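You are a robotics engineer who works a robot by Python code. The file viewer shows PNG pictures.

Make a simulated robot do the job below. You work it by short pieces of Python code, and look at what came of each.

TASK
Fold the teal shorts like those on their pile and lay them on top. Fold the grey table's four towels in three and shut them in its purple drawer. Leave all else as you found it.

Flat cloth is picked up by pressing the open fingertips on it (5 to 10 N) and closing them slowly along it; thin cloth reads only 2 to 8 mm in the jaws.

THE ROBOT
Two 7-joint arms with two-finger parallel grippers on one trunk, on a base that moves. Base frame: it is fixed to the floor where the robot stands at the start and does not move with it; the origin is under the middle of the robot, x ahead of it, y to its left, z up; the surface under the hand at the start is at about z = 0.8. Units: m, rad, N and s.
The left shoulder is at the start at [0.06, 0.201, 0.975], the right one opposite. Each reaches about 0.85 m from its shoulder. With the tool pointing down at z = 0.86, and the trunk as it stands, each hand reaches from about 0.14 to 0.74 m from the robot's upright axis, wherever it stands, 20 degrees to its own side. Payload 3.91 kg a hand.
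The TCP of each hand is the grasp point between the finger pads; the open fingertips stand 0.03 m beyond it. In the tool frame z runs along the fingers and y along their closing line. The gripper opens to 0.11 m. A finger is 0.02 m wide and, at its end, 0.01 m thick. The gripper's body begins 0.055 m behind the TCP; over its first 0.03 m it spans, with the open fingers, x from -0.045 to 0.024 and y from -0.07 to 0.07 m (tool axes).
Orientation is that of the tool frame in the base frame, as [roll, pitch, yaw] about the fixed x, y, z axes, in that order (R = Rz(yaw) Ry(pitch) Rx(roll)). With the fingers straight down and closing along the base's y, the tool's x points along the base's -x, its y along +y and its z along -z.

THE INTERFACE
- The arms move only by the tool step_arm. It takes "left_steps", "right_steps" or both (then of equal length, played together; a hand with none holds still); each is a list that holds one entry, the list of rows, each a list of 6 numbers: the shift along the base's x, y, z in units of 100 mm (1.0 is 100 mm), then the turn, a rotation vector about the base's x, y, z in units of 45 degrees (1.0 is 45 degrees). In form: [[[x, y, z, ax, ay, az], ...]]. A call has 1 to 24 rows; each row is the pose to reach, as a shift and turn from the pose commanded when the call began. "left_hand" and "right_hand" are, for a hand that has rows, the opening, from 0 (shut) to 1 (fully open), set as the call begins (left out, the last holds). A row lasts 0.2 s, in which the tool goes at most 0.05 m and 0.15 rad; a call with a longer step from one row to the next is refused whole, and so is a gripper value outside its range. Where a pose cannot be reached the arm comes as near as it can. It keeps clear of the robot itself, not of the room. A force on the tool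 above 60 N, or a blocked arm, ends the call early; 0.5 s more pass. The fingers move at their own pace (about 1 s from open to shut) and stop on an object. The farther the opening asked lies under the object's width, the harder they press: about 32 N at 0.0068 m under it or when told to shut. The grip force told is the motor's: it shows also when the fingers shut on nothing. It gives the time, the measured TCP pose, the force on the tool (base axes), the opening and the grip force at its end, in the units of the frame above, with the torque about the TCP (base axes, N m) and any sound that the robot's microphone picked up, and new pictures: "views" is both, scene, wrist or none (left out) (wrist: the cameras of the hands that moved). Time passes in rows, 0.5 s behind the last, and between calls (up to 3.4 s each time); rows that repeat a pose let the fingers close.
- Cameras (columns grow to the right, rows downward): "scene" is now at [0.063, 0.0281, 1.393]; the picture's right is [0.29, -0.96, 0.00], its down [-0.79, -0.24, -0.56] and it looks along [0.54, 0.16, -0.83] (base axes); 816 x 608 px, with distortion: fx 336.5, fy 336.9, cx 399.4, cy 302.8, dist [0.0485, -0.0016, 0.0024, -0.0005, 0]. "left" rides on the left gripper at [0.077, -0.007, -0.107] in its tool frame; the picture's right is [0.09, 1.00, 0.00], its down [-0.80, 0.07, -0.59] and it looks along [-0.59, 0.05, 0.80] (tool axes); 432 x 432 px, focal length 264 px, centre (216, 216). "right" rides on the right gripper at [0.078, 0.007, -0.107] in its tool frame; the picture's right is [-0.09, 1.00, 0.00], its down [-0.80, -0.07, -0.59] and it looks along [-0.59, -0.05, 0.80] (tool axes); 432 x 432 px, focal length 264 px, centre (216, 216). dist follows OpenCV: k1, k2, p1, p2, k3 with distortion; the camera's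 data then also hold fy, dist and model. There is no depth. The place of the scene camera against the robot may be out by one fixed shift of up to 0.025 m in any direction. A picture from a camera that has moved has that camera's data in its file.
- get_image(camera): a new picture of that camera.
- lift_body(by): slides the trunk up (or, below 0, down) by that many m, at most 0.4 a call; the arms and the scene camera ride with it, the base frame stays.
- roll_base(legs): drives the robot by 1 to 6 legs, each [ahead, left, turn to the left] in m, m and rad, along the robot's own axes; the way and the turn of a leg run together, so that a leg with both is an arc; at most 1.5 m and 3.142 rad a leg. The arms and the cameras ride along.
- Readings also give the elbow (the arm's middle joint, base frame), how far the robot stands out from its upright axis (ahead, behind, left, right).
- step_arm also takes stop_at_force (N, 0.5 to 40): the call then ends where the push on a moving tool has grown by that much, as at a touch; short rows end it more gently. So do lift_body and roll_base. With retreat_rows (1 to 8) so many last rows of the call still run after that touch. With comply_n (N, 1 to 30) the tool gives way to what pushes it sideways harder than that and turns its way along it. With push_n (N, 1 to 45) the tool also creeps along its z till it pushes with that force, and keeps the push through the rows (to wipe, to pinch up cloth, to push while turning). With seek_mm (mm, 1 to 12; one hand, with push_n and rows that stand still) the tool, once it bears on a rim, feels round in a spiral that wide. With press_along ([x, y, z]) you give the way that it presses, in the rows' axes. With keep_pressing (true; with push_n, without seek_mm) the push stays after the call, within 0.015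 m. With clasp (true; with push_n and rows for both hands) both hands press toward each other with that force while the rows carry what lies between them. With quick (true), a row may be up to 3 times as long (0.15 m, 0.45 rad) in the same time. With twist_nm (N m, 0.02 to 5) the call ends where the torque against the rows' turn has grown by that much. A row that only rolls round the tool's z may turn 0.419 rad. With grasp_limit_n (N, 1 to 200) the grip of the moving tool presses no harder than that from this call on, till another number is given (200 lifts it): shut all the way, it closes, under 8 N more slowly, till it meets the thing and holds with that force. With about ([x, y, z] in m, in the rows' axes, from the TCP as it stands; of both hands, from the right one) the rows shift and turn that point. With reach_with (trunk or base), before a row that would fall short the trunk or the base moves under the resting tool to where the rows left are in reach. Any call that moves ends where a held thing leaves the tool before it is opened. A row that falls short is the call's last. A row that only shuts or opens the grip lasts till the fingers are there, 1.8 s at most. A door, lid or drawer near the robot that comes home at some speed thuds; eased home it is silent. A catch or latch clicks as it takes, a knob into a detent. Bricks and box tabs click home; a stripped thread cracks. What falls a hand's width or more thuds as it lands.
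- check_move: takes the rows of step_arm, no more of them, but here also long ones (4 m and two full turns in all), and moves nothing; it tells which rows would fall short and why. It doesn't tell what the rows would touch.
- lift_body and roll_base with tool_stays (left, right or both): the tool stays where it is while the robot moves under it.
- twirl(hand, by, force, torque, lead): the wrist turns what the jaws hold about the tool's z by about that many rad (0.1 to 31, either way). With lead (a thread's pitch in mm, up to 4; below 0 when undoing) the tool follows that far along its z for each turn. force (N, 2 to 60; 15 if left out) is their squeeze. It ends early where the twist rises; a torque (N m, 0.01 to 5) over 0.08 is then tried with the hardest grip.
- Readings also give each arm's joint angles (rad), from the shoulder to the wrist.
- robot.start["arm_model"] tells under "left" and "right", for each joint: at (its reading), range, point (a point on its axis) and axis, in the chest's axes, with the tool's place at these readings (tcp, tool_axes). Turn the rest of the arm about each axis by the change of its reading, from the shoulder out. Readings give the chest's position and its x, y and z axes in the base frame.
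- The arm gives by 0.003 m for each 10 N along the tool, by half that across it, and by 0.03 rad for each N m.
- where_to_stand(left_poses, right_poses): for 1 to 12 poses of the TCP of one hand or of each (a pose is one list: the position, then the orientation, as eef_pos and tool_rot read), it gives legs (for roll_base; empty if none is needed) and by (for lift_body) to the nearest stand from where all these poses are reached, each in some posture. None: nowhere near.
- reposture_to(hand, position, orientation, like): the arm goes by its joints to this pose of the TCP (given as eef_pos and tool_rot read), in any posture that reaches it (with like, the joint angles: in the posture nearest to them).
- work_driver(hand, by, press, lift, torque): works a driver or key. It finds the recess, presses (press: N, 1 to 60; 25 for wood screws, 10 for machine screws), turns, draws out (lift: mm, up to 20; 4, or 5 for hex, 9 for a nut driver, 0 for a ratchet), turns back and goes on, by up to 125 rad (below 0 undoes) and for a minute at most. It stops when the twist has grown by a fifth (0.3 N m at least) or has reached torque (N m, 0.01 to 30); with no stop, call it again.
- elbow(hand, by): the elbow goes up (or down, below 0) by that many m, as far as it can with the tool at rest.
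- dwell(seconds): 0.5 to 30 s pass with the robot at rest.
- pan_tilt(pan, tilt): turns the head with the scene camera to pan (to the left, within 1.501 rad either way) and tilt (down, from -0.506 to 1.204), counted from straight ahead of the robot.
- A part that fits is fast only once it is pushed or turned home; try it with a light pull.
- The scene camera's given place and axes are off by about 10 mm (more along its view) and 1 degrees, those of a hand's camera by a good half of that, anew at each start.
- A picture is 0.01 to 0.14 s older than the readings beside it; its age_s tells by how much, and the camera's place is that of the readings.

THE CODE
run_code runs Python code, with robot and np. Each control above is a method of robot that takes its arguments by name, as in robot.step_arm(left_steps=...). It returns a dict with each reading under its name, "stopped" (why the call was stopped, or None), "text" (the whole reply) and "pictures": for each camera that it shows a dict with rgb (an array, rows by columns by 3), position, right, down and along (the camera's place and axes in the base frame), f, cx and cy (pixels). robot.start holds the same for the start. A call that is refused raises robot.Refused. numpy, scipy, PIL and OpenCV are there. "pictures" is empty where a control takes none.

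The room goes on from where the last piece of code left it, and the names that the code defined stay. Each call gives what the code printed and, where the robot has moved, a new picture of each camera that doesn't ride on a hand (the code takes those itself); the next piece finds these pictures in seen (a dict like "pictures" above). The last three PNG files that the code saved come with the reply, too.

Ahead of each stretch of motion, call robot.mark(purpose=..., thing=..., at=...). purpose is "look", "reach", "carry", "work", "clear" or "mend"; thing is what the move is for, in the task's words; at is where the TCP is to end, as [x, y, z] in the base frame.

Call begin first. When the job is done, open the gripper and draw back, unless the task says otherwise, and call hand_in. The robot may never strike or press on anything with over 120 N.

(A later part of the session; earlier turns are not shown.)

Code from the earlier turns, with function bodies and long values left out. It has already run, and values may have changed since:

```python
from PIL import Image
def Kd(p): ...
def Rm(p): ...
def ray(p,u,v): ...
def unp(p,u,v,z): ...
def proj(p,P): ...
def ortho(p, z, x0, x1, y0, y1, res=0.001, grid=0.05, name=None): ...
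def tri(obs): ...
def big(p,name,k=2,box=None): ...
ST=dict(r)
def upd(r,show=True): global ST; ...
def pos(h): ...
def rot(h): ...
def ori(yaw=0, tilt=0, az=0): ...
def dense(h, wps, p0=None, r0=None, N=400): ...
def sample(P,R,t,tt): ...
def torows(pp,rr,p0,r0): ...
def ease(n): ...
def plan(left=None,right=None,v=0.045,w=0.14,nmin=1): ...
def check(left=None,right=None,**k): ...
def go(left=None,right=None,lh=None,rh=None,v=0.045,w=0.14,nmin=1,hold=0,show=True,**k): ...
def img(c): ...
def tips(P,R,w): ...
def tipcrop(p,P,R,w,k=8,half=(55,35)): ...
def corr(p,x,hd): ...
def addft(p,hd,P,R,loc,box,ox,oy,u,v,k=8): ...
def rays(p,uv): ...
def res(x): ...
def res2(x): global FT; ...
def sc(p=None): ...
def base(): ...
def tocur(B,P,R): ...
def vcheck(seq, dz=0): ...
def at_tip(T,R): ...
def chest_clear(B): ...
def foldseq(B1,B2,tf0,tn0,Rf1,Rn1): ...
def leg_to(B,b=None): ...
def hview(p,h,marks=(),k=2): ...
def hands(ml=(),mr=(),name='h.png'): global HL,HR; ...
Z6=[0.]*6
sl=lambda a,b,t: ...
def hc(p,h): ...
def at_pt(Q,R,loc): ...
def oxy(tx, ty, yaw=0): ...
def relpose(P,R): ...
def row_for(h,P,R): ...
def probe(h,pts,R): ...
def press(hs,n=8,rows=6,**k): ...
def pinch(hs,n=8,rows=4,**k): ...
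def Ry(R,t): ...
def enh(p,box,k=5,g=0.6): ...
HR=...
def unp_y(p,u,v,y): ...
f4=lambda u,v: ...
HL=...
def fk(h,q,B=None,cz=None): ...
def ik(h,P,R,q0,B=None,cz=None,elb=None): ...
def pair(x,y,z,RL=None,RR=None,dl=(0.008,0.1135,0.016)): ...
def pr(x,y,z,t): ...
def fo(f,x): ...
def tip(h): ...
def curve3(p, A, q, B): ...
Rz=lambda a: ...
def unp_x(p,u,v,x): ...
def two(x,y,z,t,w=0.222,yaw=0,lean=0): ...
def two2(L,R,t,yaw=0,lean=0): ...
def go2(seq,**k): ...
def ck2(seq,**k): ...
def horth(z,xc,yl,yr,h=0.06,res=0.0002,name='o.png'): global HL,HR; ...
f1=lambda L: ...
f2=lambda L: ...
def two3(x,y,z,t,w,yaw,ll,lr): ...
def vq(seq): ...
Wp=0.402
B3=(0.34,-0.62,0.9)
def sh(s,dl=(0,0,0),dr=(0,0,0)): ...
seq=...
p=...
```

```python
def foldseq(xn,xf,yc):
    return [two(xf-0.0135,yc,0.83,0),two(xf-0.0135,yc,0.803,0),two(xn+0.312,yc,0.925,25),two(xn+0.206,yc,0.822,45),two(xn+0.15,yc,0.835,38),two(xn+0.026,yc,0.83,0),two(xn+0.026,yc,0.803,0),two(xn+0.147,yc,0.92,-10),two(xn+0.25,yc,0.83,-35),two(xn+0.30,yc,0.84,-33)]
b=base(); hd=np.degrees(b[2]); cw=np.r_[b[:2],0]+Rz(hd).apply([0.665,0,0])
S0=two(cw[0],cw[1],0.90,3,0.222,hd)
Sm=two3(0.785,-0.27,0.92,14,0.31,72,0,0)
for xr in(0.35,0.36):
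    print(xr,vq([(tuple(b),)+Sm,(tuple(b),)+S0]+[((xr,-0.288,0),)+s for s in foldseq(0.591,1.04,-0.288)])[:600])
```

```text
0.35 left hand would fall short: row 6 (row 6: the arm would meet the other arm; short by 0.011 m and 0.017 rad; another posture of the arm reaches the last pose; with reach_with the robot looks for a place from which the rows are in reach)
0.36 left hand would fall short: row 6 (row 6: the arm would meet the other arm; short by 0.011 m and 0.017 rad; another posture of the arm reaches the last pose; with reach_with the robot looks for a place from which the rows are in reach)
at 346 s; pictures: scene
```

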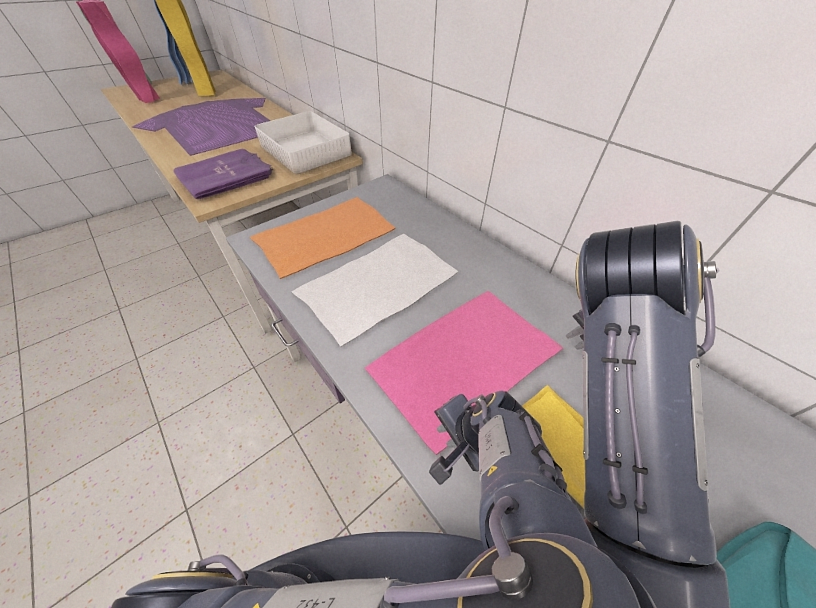

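```python
def foldseq(xn,xf,yc,t=35,ln=0):
    return [two(xf-0.0135,yc,0.83,0),two(xf-0.0135,yc,0.803,0),two(xn+0.312,yc,0.925,20,lean=ln/2),two(xn+0.206,yc,0.822,t,lean=ln),two(xn+0.15,yc,0.835,t-8,lean=ln),two(xn+0.026,yc,0.83,0),two(xn+0.026,yc,0.803,0),two(xn+0.147,yc,0.92,-10),two(xn+0.25,yc,0.83,-35),two(xn+0.30,yc,0.84,-33)]
for t,ln in((35,0),(35,8),(45,10),(30,0)):
    print(t,ln,vq([(tuple(b),)+Sm,(tuple(b),)+S0]+[((0.35,-0.288,0),)+s for s in foldseq(0.591,1.04,-0.288,t,ln)])[:400])
print(ST['left_joint angles'],ST['right_joint angles'])
for h in('left','right'): print([(j['range']) for j in robot.start['arm_model'][h]['joints']] if 'joints' in robot.start['arm_model'][h] else robot.start['arm_model'][h])
```

```text
35 0 every row is in reach
35 8 every row is in reach
45 10 every row is in reach
30 0 every row is in reach
[-1.56, 1.278, -0.757, 1.833, 0.349, 0.609, -0.188] [-0.115, 0.998, -1.025, 1.52, -1.885, -0.792, -0.414]
{'at': [0.17942, 0.39741, -0.08988, 1.81514, -0.39828, 0.87581, -0.01396], 'range': [[-2.25147, 2.25147], [-1.46608, 2.05949], [-2.56563, 2.56563], [0.03491, 2.6529], [-2.86234, 2.86234], [-2.00713, 2.00713], [-3.00197, 3.00197]], 'point': [[0.0583, 0.1457, -0.1507], [0.058, 0.2008, 0.0005], [0.0964, 0.2394, 0.086], [0.1862, 0.3294, 0.2856], [0.2631, 0.3304, 0.2219], [0.4265, 0.3325, 0.0867], [0.4268, 0.3325, 0.0167]], 'axis': [[-0.0019, 0.3423, 0.9396], [-0.1777, 0.9245, -0.3372], [-0.3791, -0.3805, -0.8435], [-0.2585, 0.9188, -0.2983], [-0.7704, -0.0098, 0.6375], [-0.0123, 0.9999, 0.0006], [-0.0038, -0.0007, 1.0]], 'slides': [False, False, False, False, False, False, False], 'tcp': [0.4273, 0.3326, -0.1183], 'tool_axes': [[-1.0, 0.0018, -0.0038], [0.0018, 1.0, 0.0007], [0.0038, 0.0007, -1.0]]}
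{'at': [-0.40963, 0.73112, -0.13544, 1.51634, -0.28693, 1.02294, 0.46932], 'range': [[-2.25147, 2.25147], [-1.46608, 2.05949], [-2.56563, 2.56563], [0.03491, 2.6529], [-2.86234, 2.86234], [-2.00713, 2.00713], [-3.00197, 3.00197]], 'point': [[0.0583, -0.1468, -0.1509], [0.058, -0.202, 0.0002], [0.12, -0.2026, 0.0805], [0.2645, -0.2041, 0.2678], [0.3407, -0.1655, 0.2161], [0.5028, -0.0837, 0.1063], [0.5031, -0.0837, 0.0363]], 'axis': [[0.0019, 0.3435, -0.9392], [-0.3989, 0.8615, 0.3143], [0.6109, -0.006, 0.7917], [-0.3028, 0.9222, 0.2406], [0.7637, 0.3858, -0.5176], [-0.4518, 0.8921, -0.0016], [0.0041, 0.0003, -1.0]], 'slides': [False, False, False, False, False, False, False], 'tcp': [0.5036, -0.0836, -0.0987], 'tool_axes': [[-1.0, 0.0005, -0.0041], [0.0005, 1.0, 0.0003], [0.0041, 0.0003, -1.0]]}
at 346 s; pictures: scene
```

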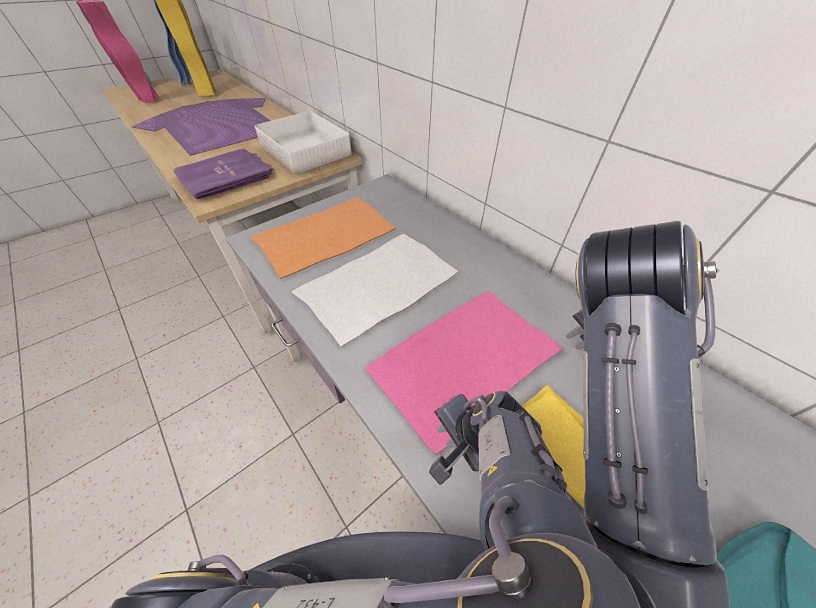

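```python
robot.mark(purpose='reach',thing='pink towel',at=[1.021,-0.404,0.833])
if ck2([Sm,S0]):
    r=go2([Sm,S0],lh=0.035/0.11,rh=0.035/0.11,show=False)
    r=upd(robot.roll_base(legs=[leg_to((0.352,-0.29,0))]))
    p=sc(); horth(0.802,1.035,-0.18,-0.405,0.045,0.00011)
```

```text
n 11 every row is in reach
t 352.0 stopped None base [0.3577, -0.2919, -0.016] chest z 1.1251
  left [1.0222, -0.1853, 0.9304] [3.091, 0.004, 1.567] F [-0.2, 0.9, 0.5] w 0.0349 g 0.0 el [0.725, -0.147, 1.262]
  right [1.0193, -0.4064, 0.9308] [-3.095, -0.002, -1.581] F [-0.3, 0.3, 0.0] w 0.0355 g 0.0 el [0.709, -0.345, 1.21]
at 352 s; pictures: scene, o.png
```

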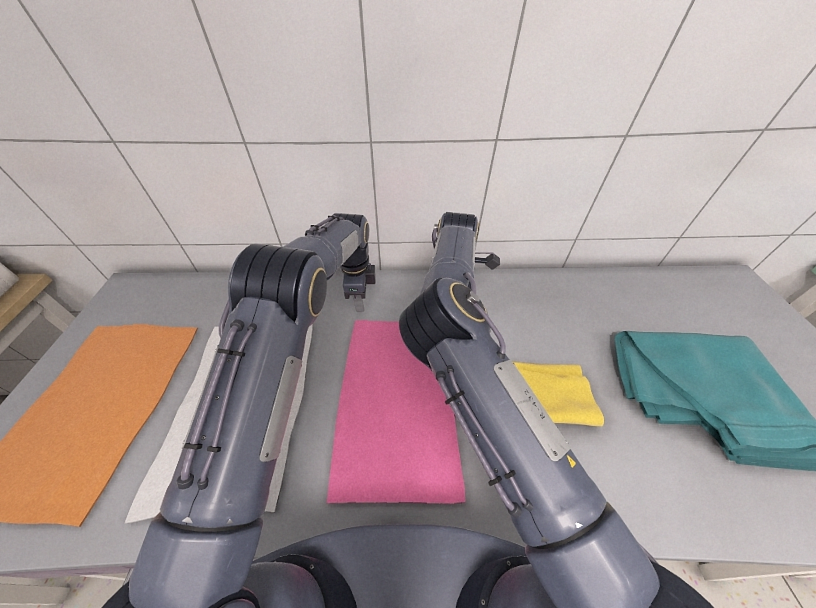

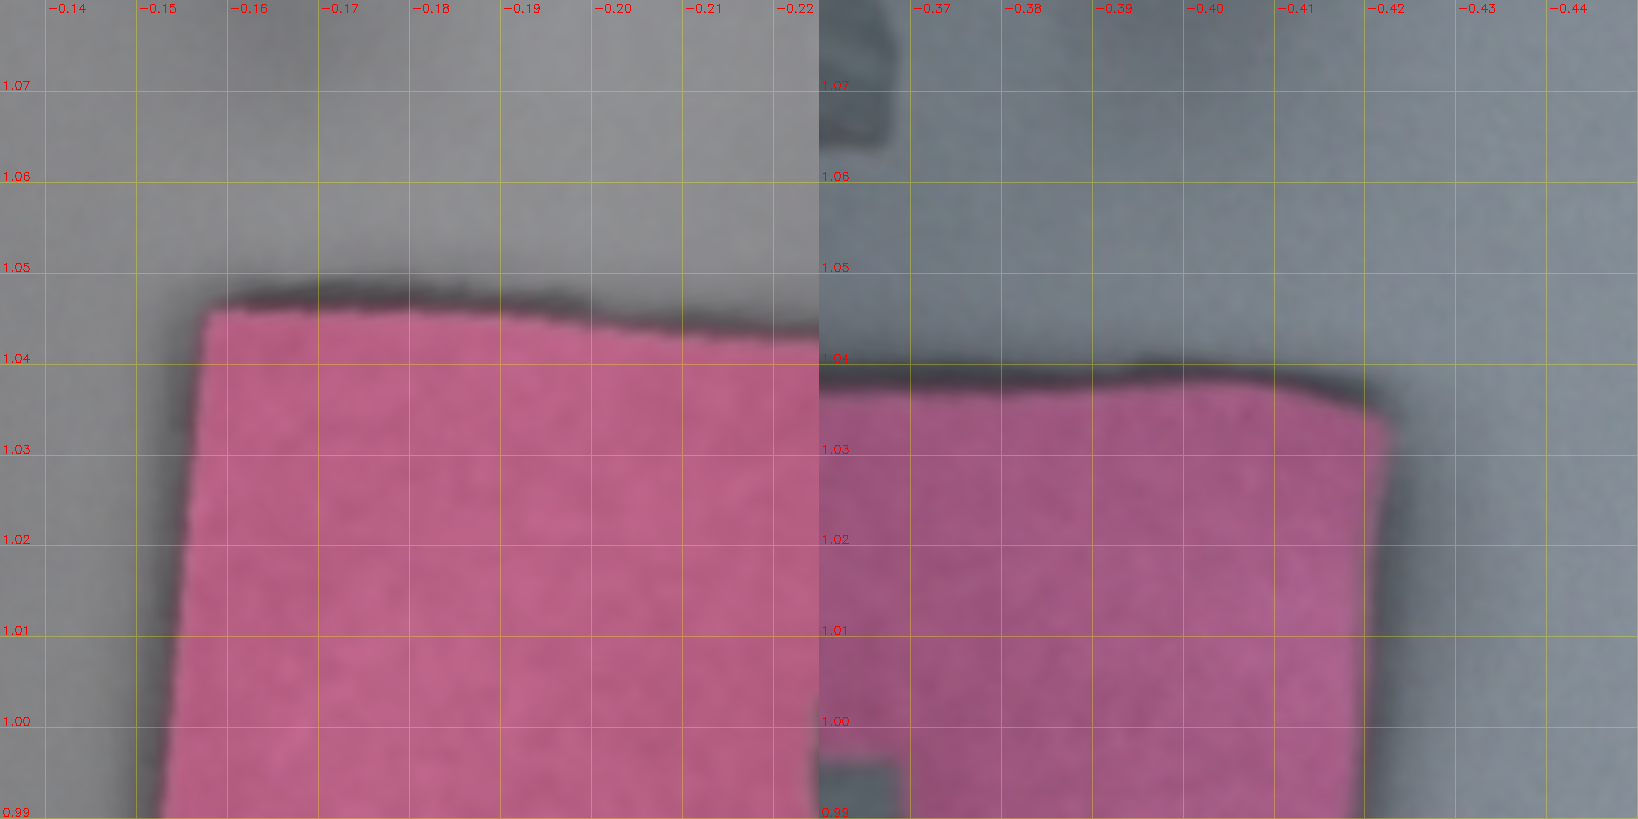

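```python
def pinch2(L,R,yaw=0,n=6.5):
    s=two2([L[0],L[1],0.807],[R[0],R[1],0.807],0,yaw)
    if not ck2([s]): return None
    go2([s],v=0.04,show=False); press(['left','right'],n,3); return pinch(['left','right'],n,2)
r=pinch2((1.0325,-0.180),(1.0245,-0.399),-2)
p=sc(); hands(); o=ortho(p,0.803,0.5,1.1,-0.58,0.02,0.0007,0.05,'o.png')
```

```text
n 3 every row is in reach
t 354.1 stopped None base [0.3576, -0.292, -0.014] chest z 1.1253
  left [1.0329, -0.1798, 0.8333] [-3.138, 0.004, 1.536] F [-0.8, 0.8, 6.2] w 0.0349 g 0.5 el [0.751, -0.142, 1.173]
  right [1.0249, -0.3985, 0.8333] [3.136, 0.003, -1.606] F [-0.7, -0.4, 6.3] w 0.0355 g 0.5 el [0.729, -0.364, 1.138]
  ! left joints allow a turn about the tool's z of: [1.571, -4.712]
  ! right joints allow a turn about the tool's z of: [1.571, -4.538]
t 355.2 stopped None base [0.3576, -0.292, -0.014] chest z 1.1252
  left [1.0324, -0.1803, 0.8339] [3.138, 0.005, 1.536] F [-1.1, -0.9, 6.8] w 0.0042 g 31.9 el [0.751, -0.1419, 1.176]
  right [1.0247, -0.3975, 0.8336] [-3.14, 0.004, -1.604] F [-2.0, 1.0, 6.7] w 0.0042 g 31.6 el [0.729, -0.362, 1.139]
  ! left joints allow a turn about the tool's z of: [1.571, -4.712]
  ! right joints allow a turn about the tool's z of: [1.571, -4.538]
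at 355 s; pictures: scene, h.png, o.png
```

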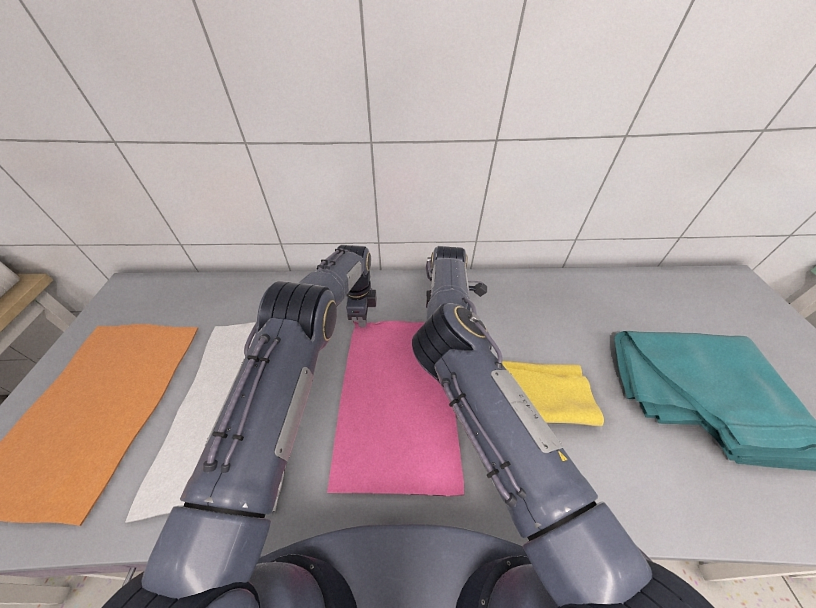

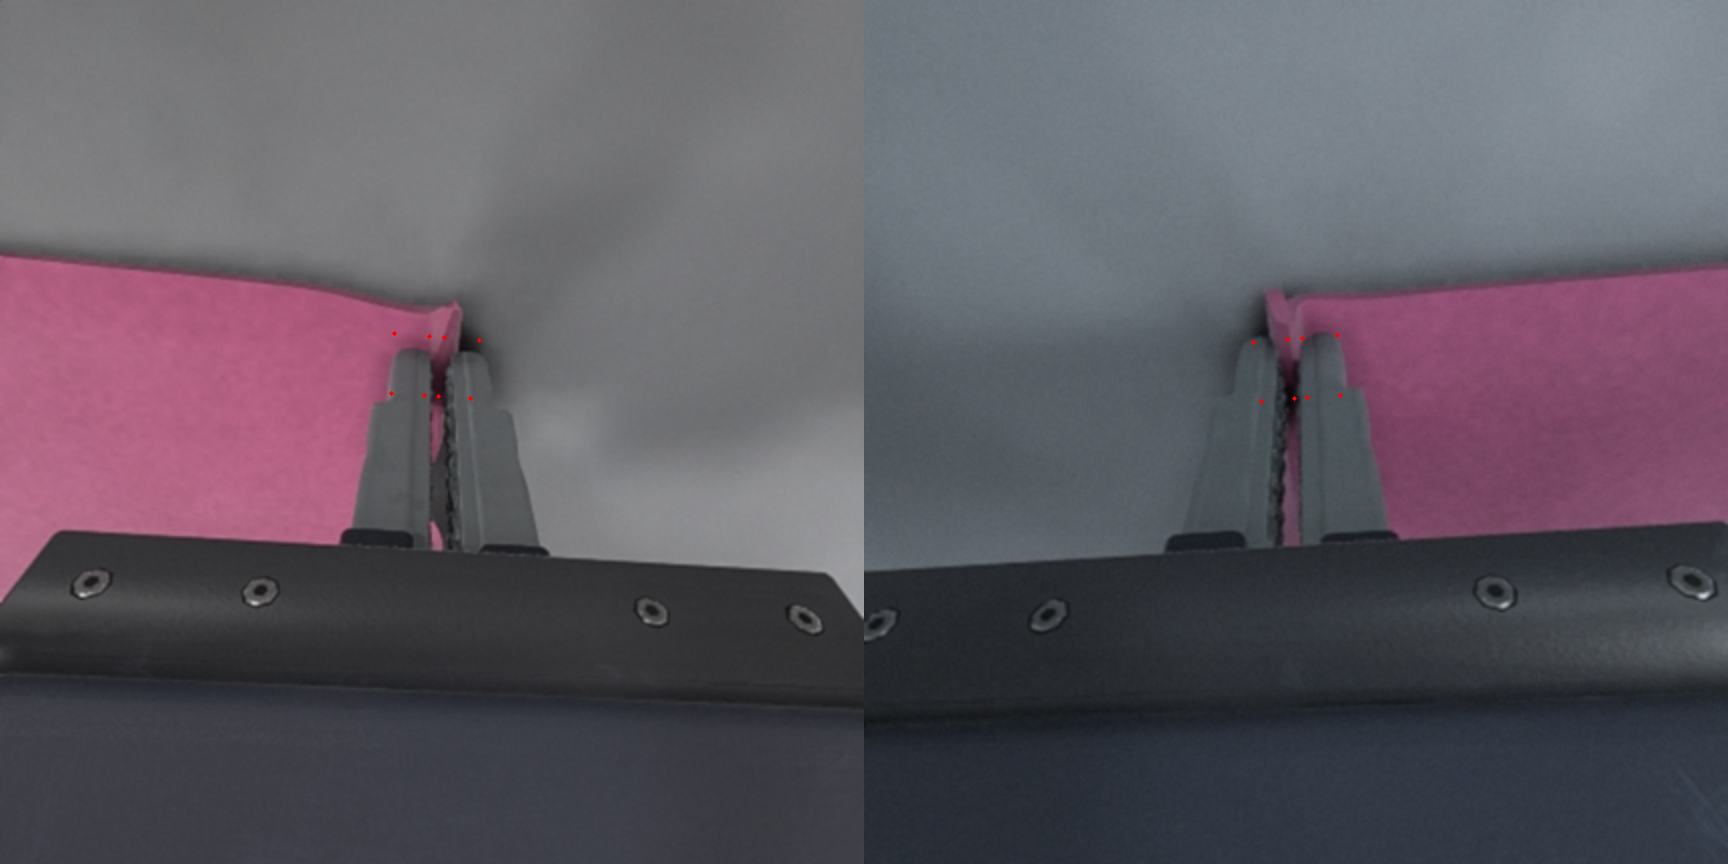

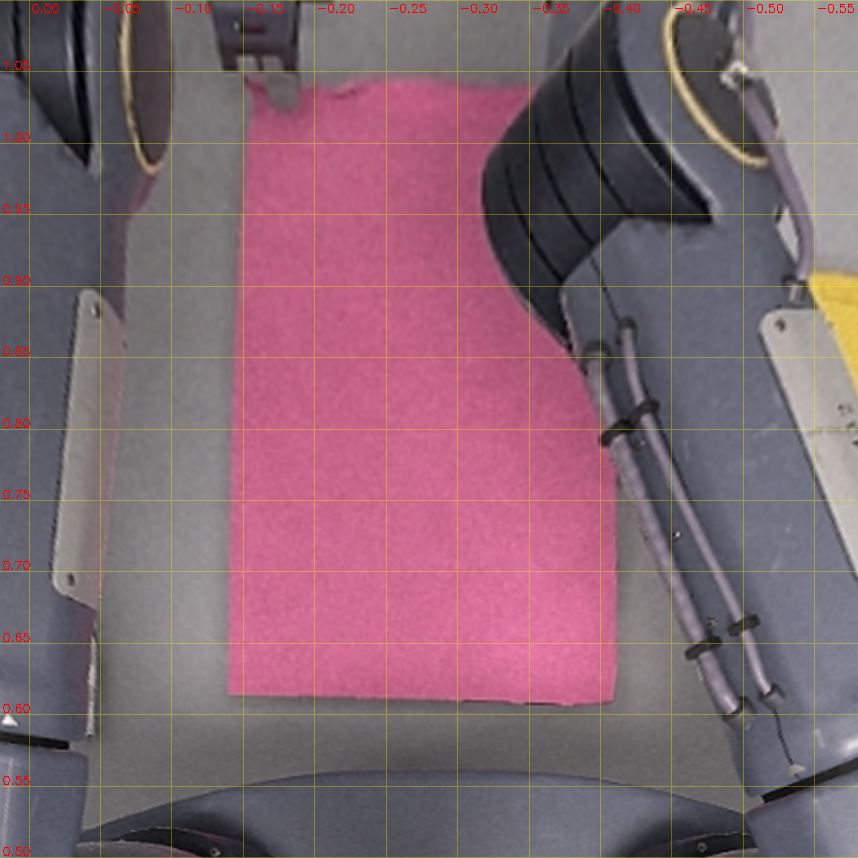

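```python
def foldpath(cL,cR,eL,eR,t,yaw,zend=0.82,lean=0):
    # c: crease x for each hand; e: end (x,y) of each tip
    P0={'l':tip('left'),'r':tip('right')}; out=[]
    for fr,hz,ft in((-0.52,0.56,0.15),(0,0.95,0.45),(0.55,0.62,0.8),(1,None,1)):
        q=[]
        for k,c,e in(('l',cL,eL),('r',cR,eR)):
            s=P0[k]; h=abs(s[0]-c)
            x=c+(s[0]-c)*(-fr) if fr<0 else c+(e[0]-c)*fr
            y=s[1]+(e[1]-s[1])*(x-s[0])/(e[0]-s[0])
            q.append([x,y,zend if hz is None else 0.803+h*hz])
        out.append(two2(q[0],q[1],t*ft,yaw,lean*ft))
    return out
seq=foldpath(0.912,0.906,(0.806,-0.167),(0.801,-0.385),35,-1.3,lean=6)
robot.mark(purpose='work',thing='pink towel',at=[float(x) for x in seq[-1][1][0]])
if ck2(seq,v=0.03):
    r=go2(seq,v=0.03)
    p=sc(); horth(0.806,0.85,-0.2,-0.35,0.12,0.0003); hands()
```

```text
n 14 every row is in reach
t 359.1 stopped None base [0.3576, -0.292, -0.014] chest z 1.1257
  left [0.7877, -0.1636, 0.8432] [2.531, 0.084, 1.489] F [0.5, -2.9, -0.2] w 0.0038 g 31.9 el [0.7, -0.081, 1.316]
  right [0.7824, -0.3892, 0.8419] [-2.531, 0.08, -1.538] F [-0.3, 3.2, -0.8] w 0.0042 g 32.0 el [0.56, -0.201, 1.22]
  ! left joints allow a turn about the tool's z of: [0.0, -6.283]
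  ! right joints allow a turn about the tool's z of: [6.283, 0.0]
at 359 s; pictures: scene, o.png, h.png
```

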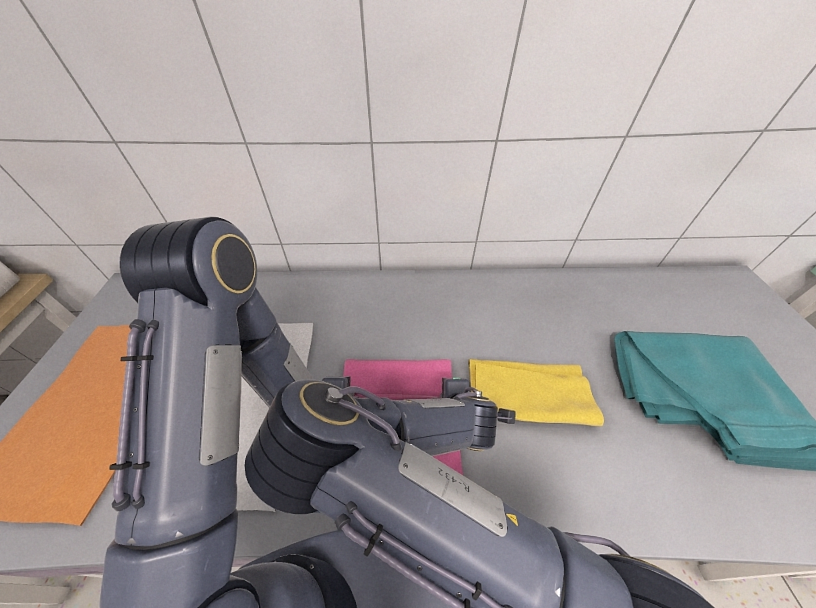

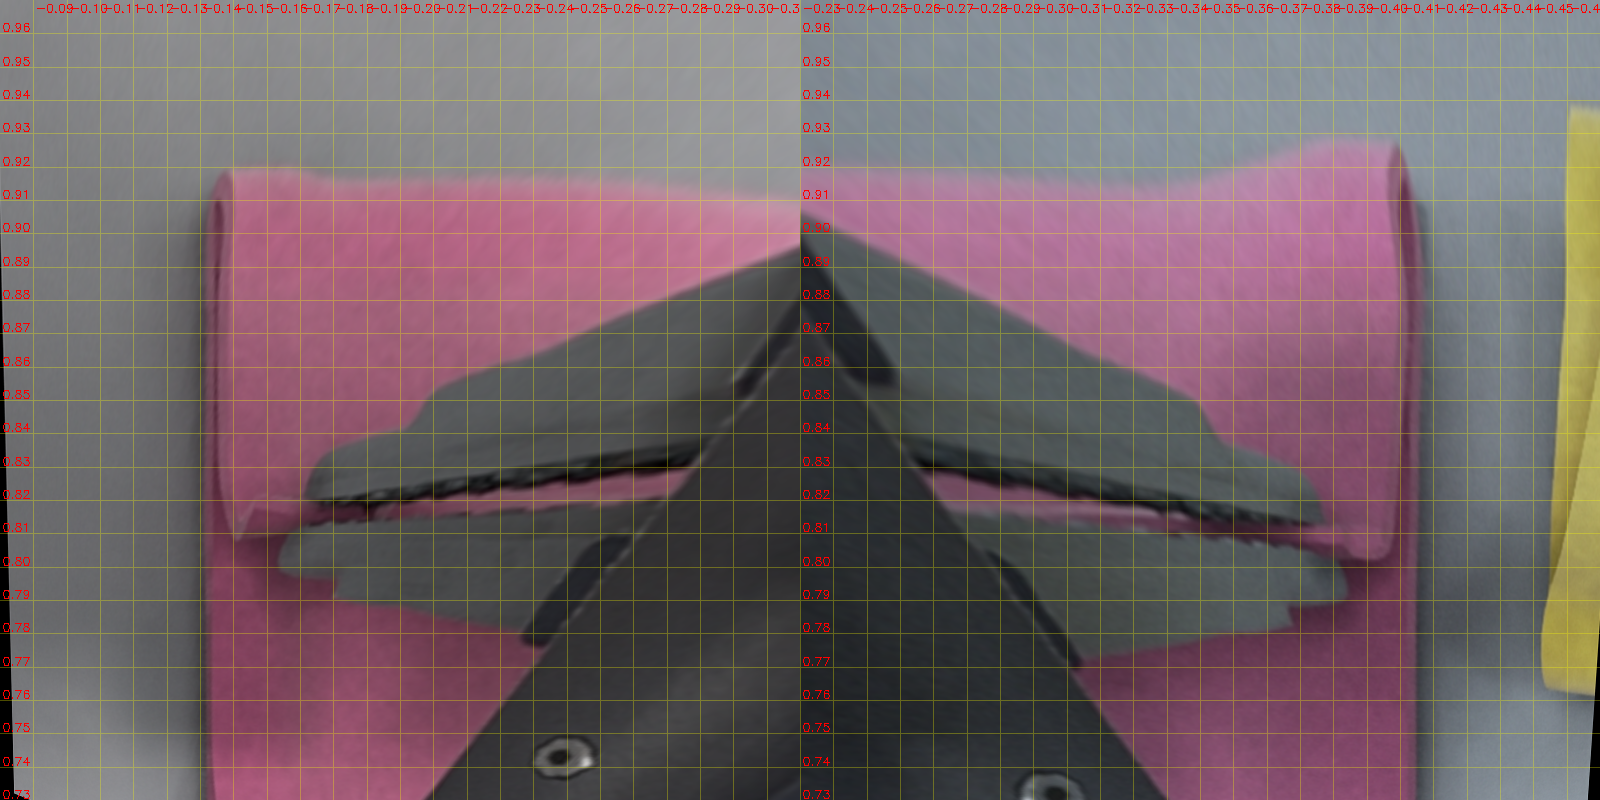

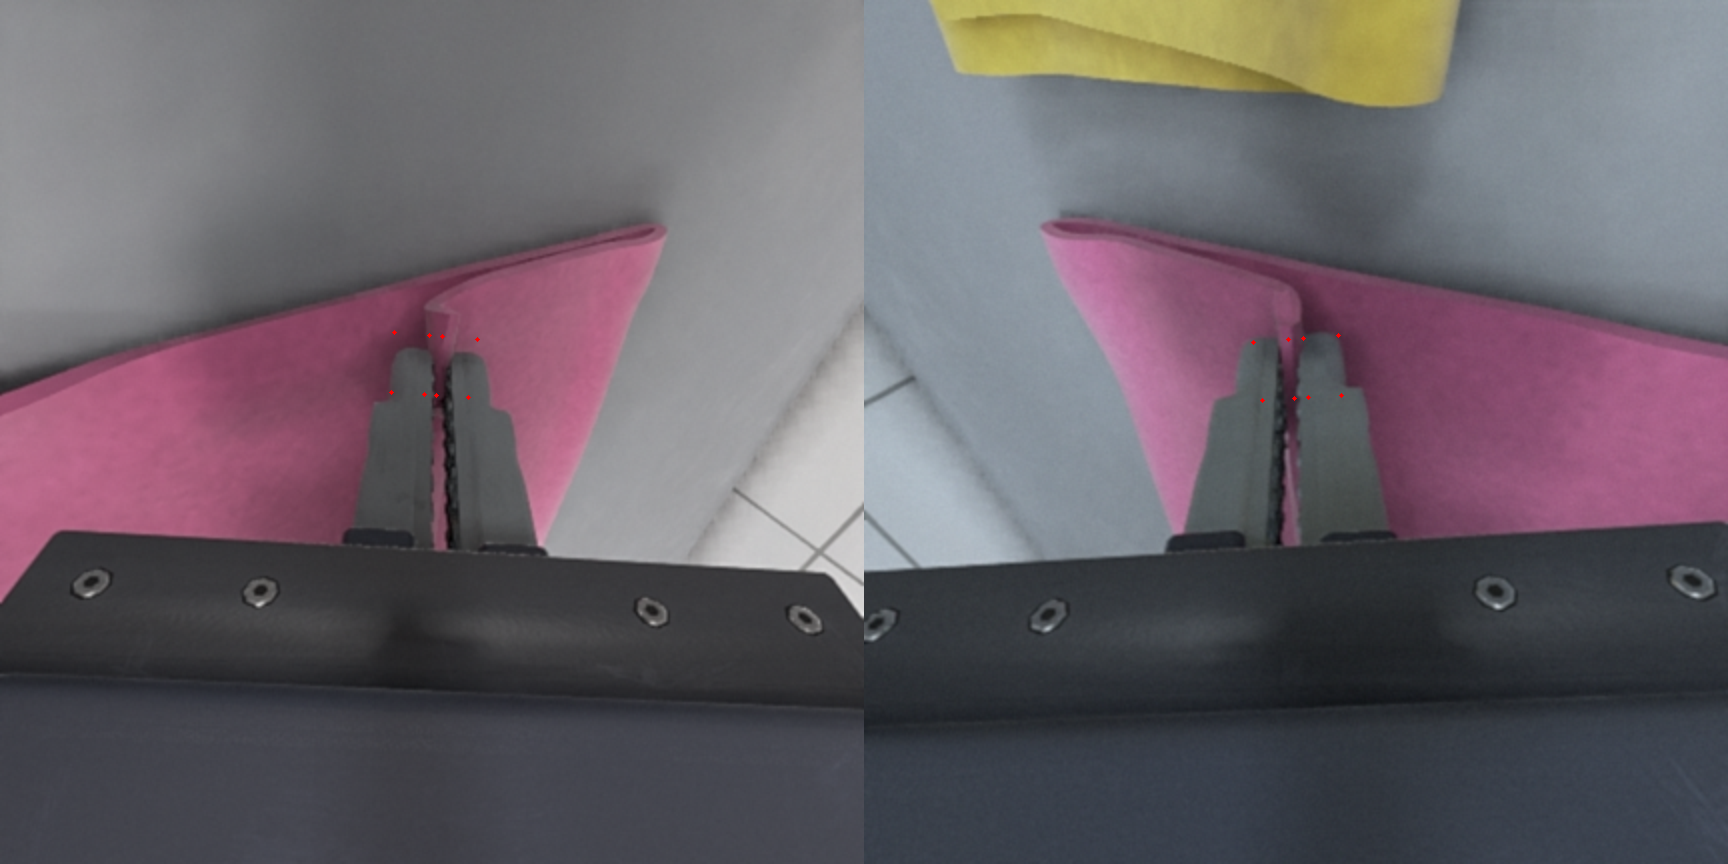

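```python
print(ST['left_joint angles'],ST['right_joint angles'])
seq=[two2([0.775,-0.168,0.822],[0.770,-0.384,0.822],33,-1.3,8),two2([0.752,-0.165,0.838],[0.747,-0.387,0.838],28,-1.3,8),two2([0.74,-0.16,0.88],[0.735,-0.392,0.88],20,-1.3,8)]
robot.mark(purpose='clear',thing='pink towel',at=[float(x) for x in seq[-1][1][0]])
if ck2(seq,v=0.025):
    r=upd(robot.step_arm(left_steps=[[Z6]],right_steps=[[Z6]],left_hand=0.18,right_hand=0.18),False)
    r=go2(seq,v=0.025)
    print(ST['left_joint angles'],ST['right_joint angles'])
    hands()
```

```text
[-0.19, 0.998, -0.173, 2.258, 0.173, -0.702, -1.754] [-1.145, 1.607, -0.993, 2.236, -0.48, -0.82, -0.14]
n 5 every row is in reach
t 365.9 stopped None base [0.3576, -0.292, -0.014] chest z 1.125
  left [0.73, -0.1559, 0.9086] [2.786, 0.129, 1.505] F [0.1, -0.1, -0.2] w 0.0198 g 0.0 el [0.612, -0.0699, 1.403]
  right [0.7253, -0.3963, 0.9081] [-2.787, 0.136, -1.545] F [0.0, 0.4, -0.4] w 0.0202 g 0.0 el [0.544, -0.276, 1.351]
  ! left joints allow a turn about the tool's z of: [2.443, -6.283]
  ! right joints allow a turn about the tool's z of: [6.283, -1.745]
[-0.372, 0.653, -0.302, 2.382, 0.298, -0.201, -1.812] [-1.154, 1.154, -1.073, 2.367, -1.145, -0.637, 0.099]
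at 366 s; pictures: scene, h.png
```

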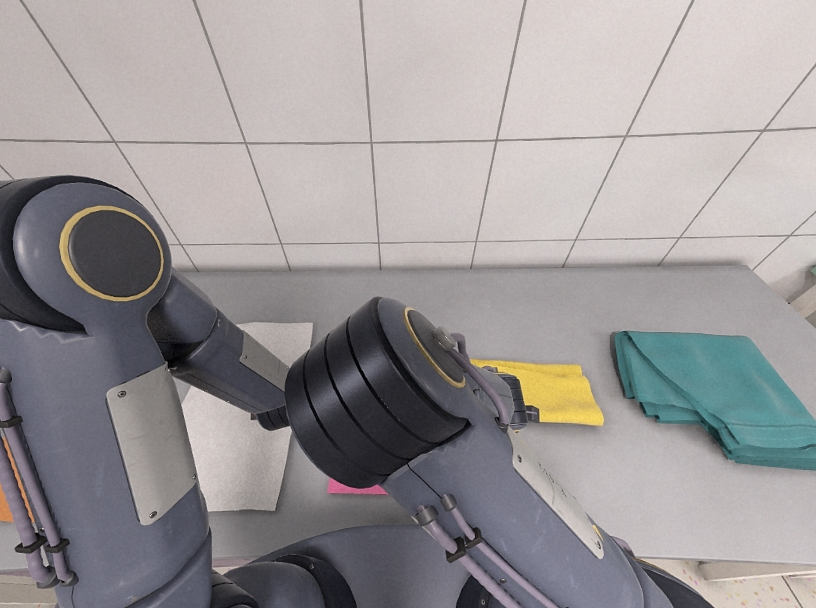

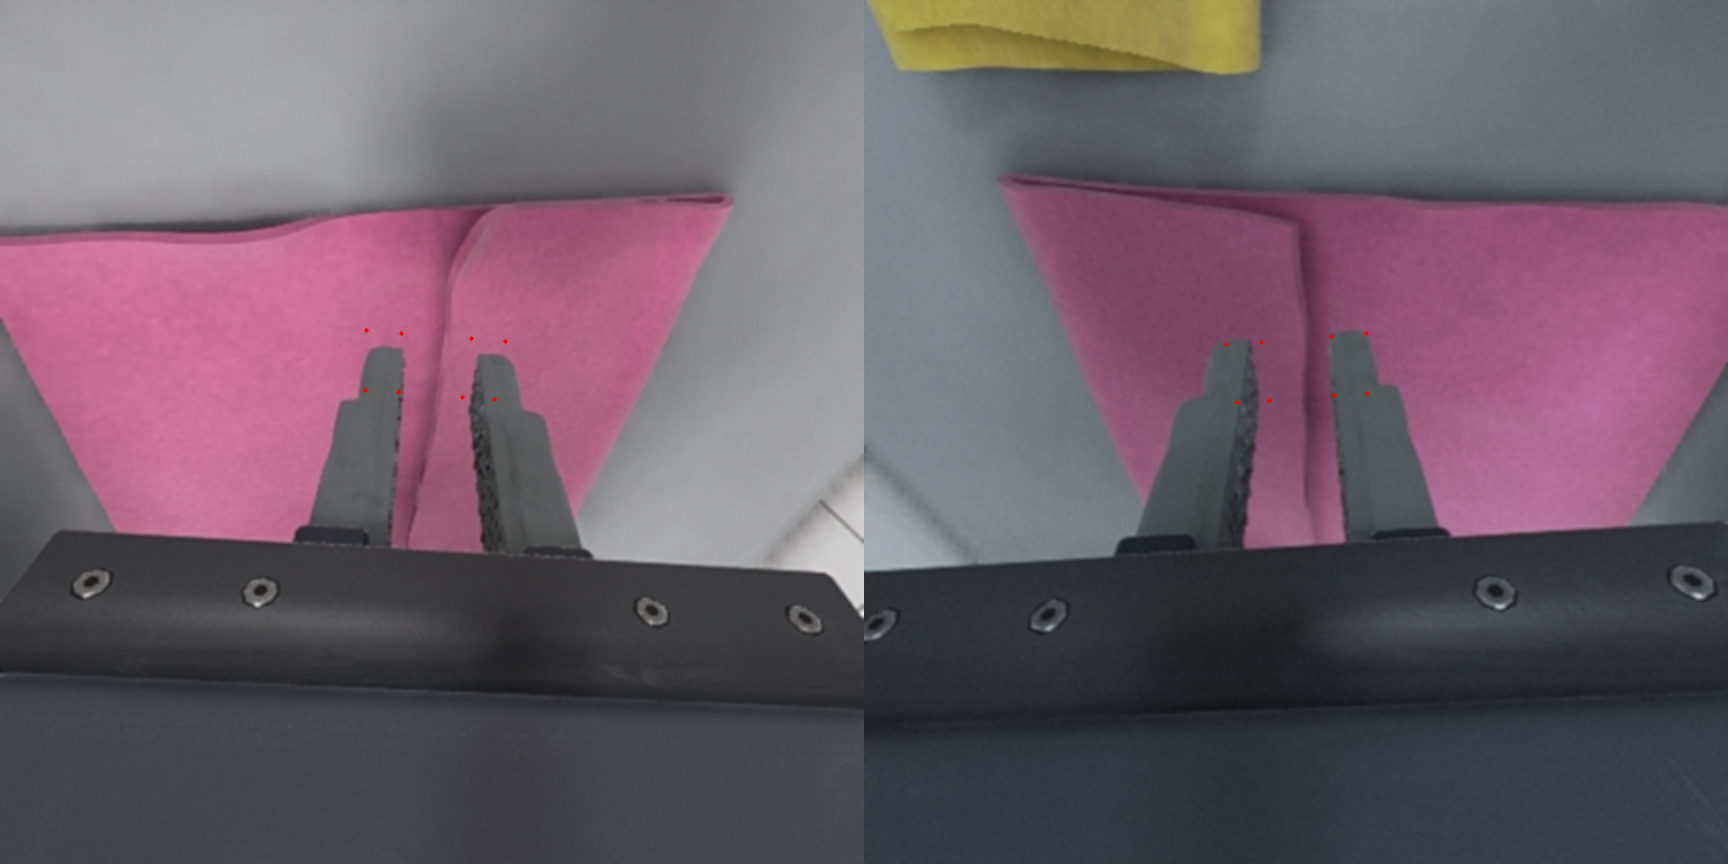

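```python
hands()
Image.fromarray(np.hstack([enh(HL,(190,80,300,190),7,0.9),enh(HR,(160,80,270,190),7,0.9)])).save('s2.png')
Image.fromarray(np.hstack([ortho(hc(HL,'left'),0.805,0.58,0.94,-0.26,-0.10,0.0004,0.02),ortho(hc(HR,'right'),0.805,0.58,0.94,-0.45,-0.29,0.0004,0.02)])).save('o.png')
```

```text
at 366 s; pictures: h.png, s2.png, o.png
```

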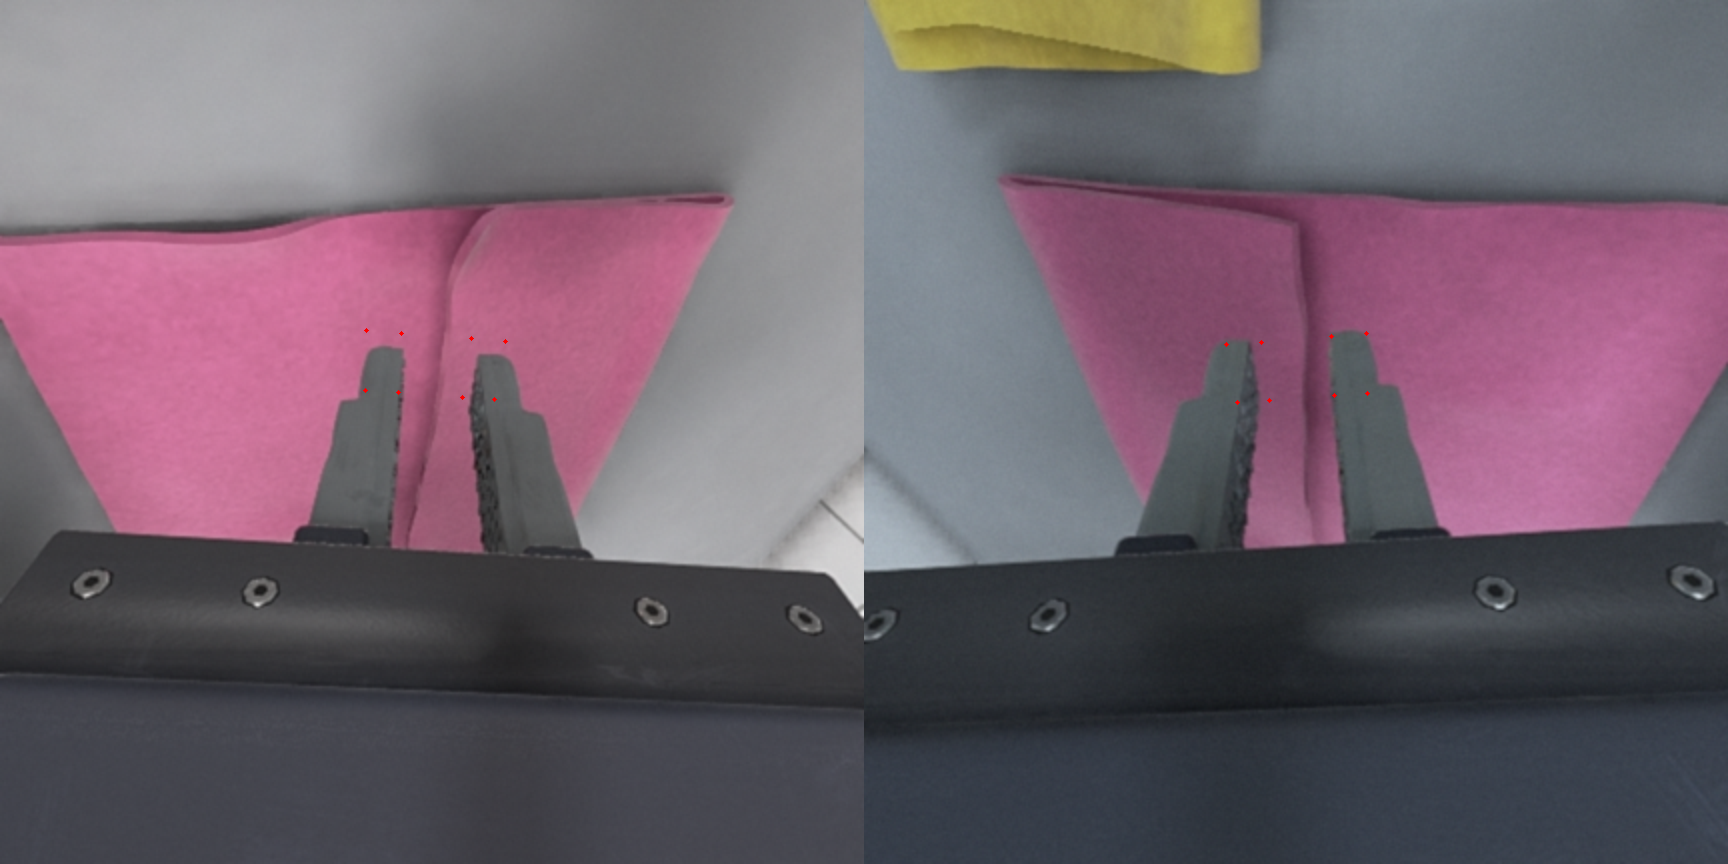

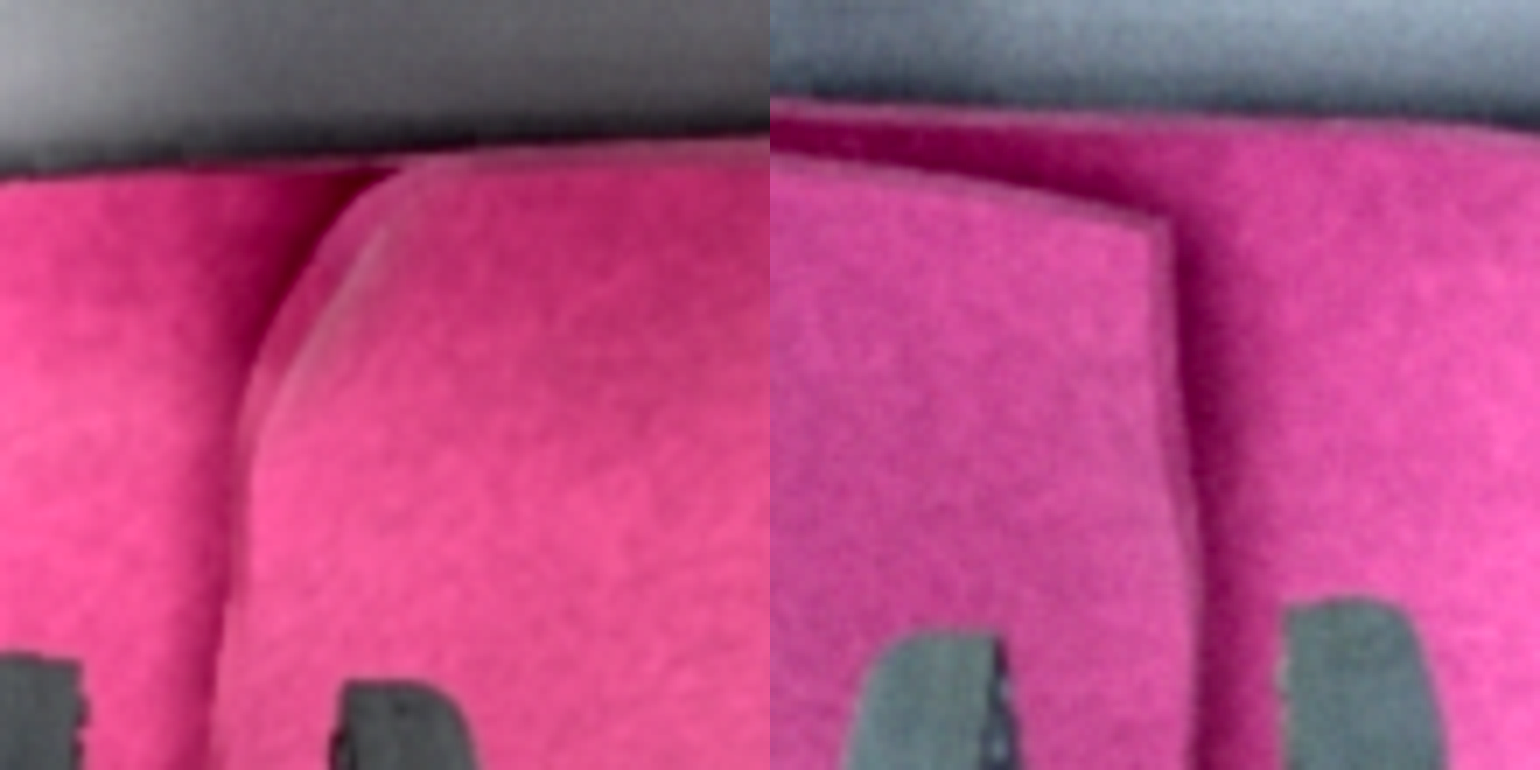

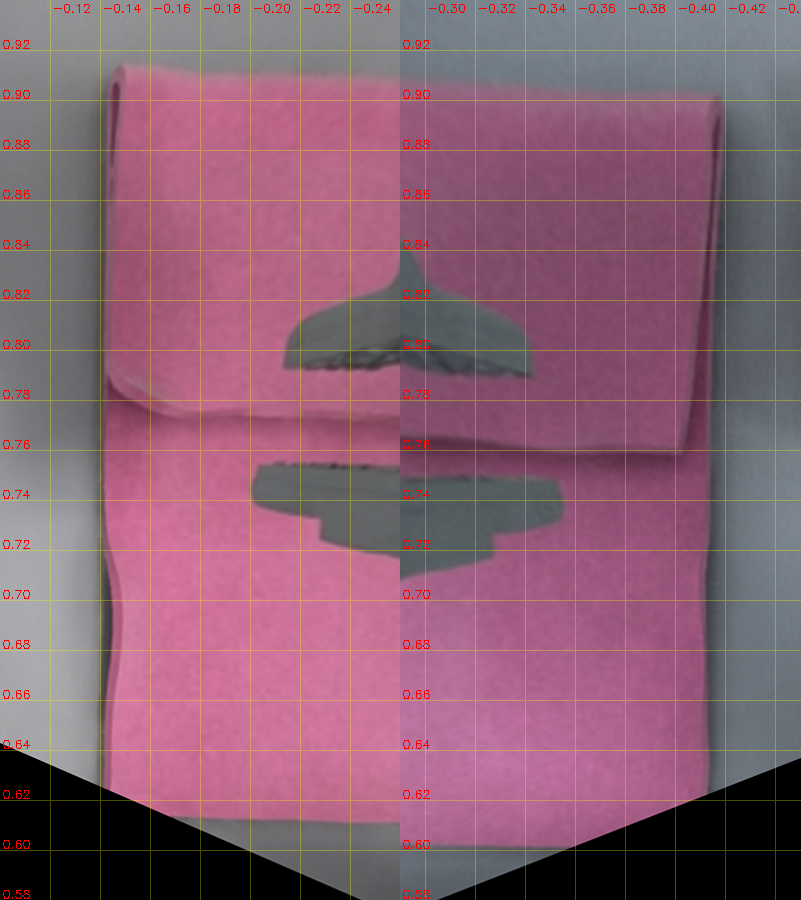

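```python
H=two2([0.628,-0.166,0.875],[0.620,-0.388,0.875],0,-1.5); b=base()
QQ={}
for h,(P,R),s in(('left',H[0],1),('right',H[1],-1)):
    q0=np.array(ST[h+'_joint angles'])
    for ey in(0.32,0.40):
        q,e,el=ik(h,P,R,np.array([0.3,0.8,0.6,2.3,-1.5,0.8,-0.5]),elb=np.array([b[0]+0.2,b[1]+s*ey,1.33]))
        path=np.array([fk(h,q0+(q-q0)*t)[0] for t in np.linspace(0,1,9)])
        print(h,ey,q.round(2),round(e,4),el.round(3),'zmin',path[:,2].min().round(3),'y',path[:,1].min().round(3),path[:,1].max().round(3),'x',path[:,0].min().round(3))
        QQ[h,ey]=q
```

```text
left 0.32 [ 0.14  0.71  0.48  2.45 -1.38  0.66  0.03] 0.0 [0.639 0.025 1.357] zmin 0.899 y -0.206 -0.157 x 0.6
left 0.4 [ 0.35  0.8   0.72  2.45 -1.45  0.85  0.07] 0.0 [0.651 0.066 1.317] zmin 0.894 y -0.21 -0.157 x 0.578
right 0.32 [ 0.04  0.78  0.53  2.43 -1.37  0.7   0.19] 0.0 [ 0.653 -0.586  1.349] zmin 0.842 y -0.407 -0.382 x 0.593
right 0.4 [ 0.21  0.87  0.72  2.43 -1.44  0.87  0.23] 0.0 [ 0.668 -0.621  1.311] zmin 0.83 y -0.413 -0.381 x 0.572
at 366 s; pictures: none, as the robot has not moved
```

```python
H=two2([0.635,-0.166,0.875],[0.627,-0.388,0.895],0,-1.5)
robot.mark(purpose='reach',thing='pink towel',at=[0.618,-0.388,0.833])
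def repo(h,PR,q):
    return upd(robot.reposture_to(hand=h,position=[float(x) for x in PR[0]],orientation=[float(x) for x in PR[1].as_euler('xyz')],like=[float(x) for x in q]))
try:
    r=repo('right',H[1],QQ['right',0.40]); r=repo('left',H[0],QQ['left',0.40])
except robot.Refused as e: print(e)
print(ST['left_joint angles'],ST['right_joint angles'])
p=sc(); horth(0.802,0.61,-0.165,-0.39,0.045,0.00011)
```

```text
t 369.5 stopped None base [0.3576, -0.292, -0.014] chest z 1.1248
  left [0.7299, -0.1566, 0.9086] [2.786, 0.127, 1.505] F [0.4, -0.1, -0.4] w 0.0198 g 0.0 el [0.612, -0.0699, 1.403]
  right [0.6267, -0.3885, 0.9251] [-3.142, -0.002, -1.599] F [-0.6, 0.3, -0.1] w 0.0202 g 0.1 el [0.648, -0.6229, 1.335]
t 372.2 stopped None base [0.3577, -0.292, -0.014] chest z 1.125
  left [0.6351, -0.1663, 0.9056] [3.142, -0.002, 1.546] F [0.2, 0.2, 0.3] w 0.0198 g 0.1 el [0.649, 0.06, 1.324]
  right [0.6274, -0.3882, 0.9253] [-3.142, -0.002, -1.602] F [-0.4, 0.4, -0.3] w 0.0202 g 0.1 el [0.648, -0.623, 1.336]
[0.319, 0.784, 0.691, 2.435, -1.424, 0.822, 0.045] [0.202, 0.775, 0.75, 2.412, -1.304, 0.857, 0.126]
at 372 s; pictures: scene, o.png
```

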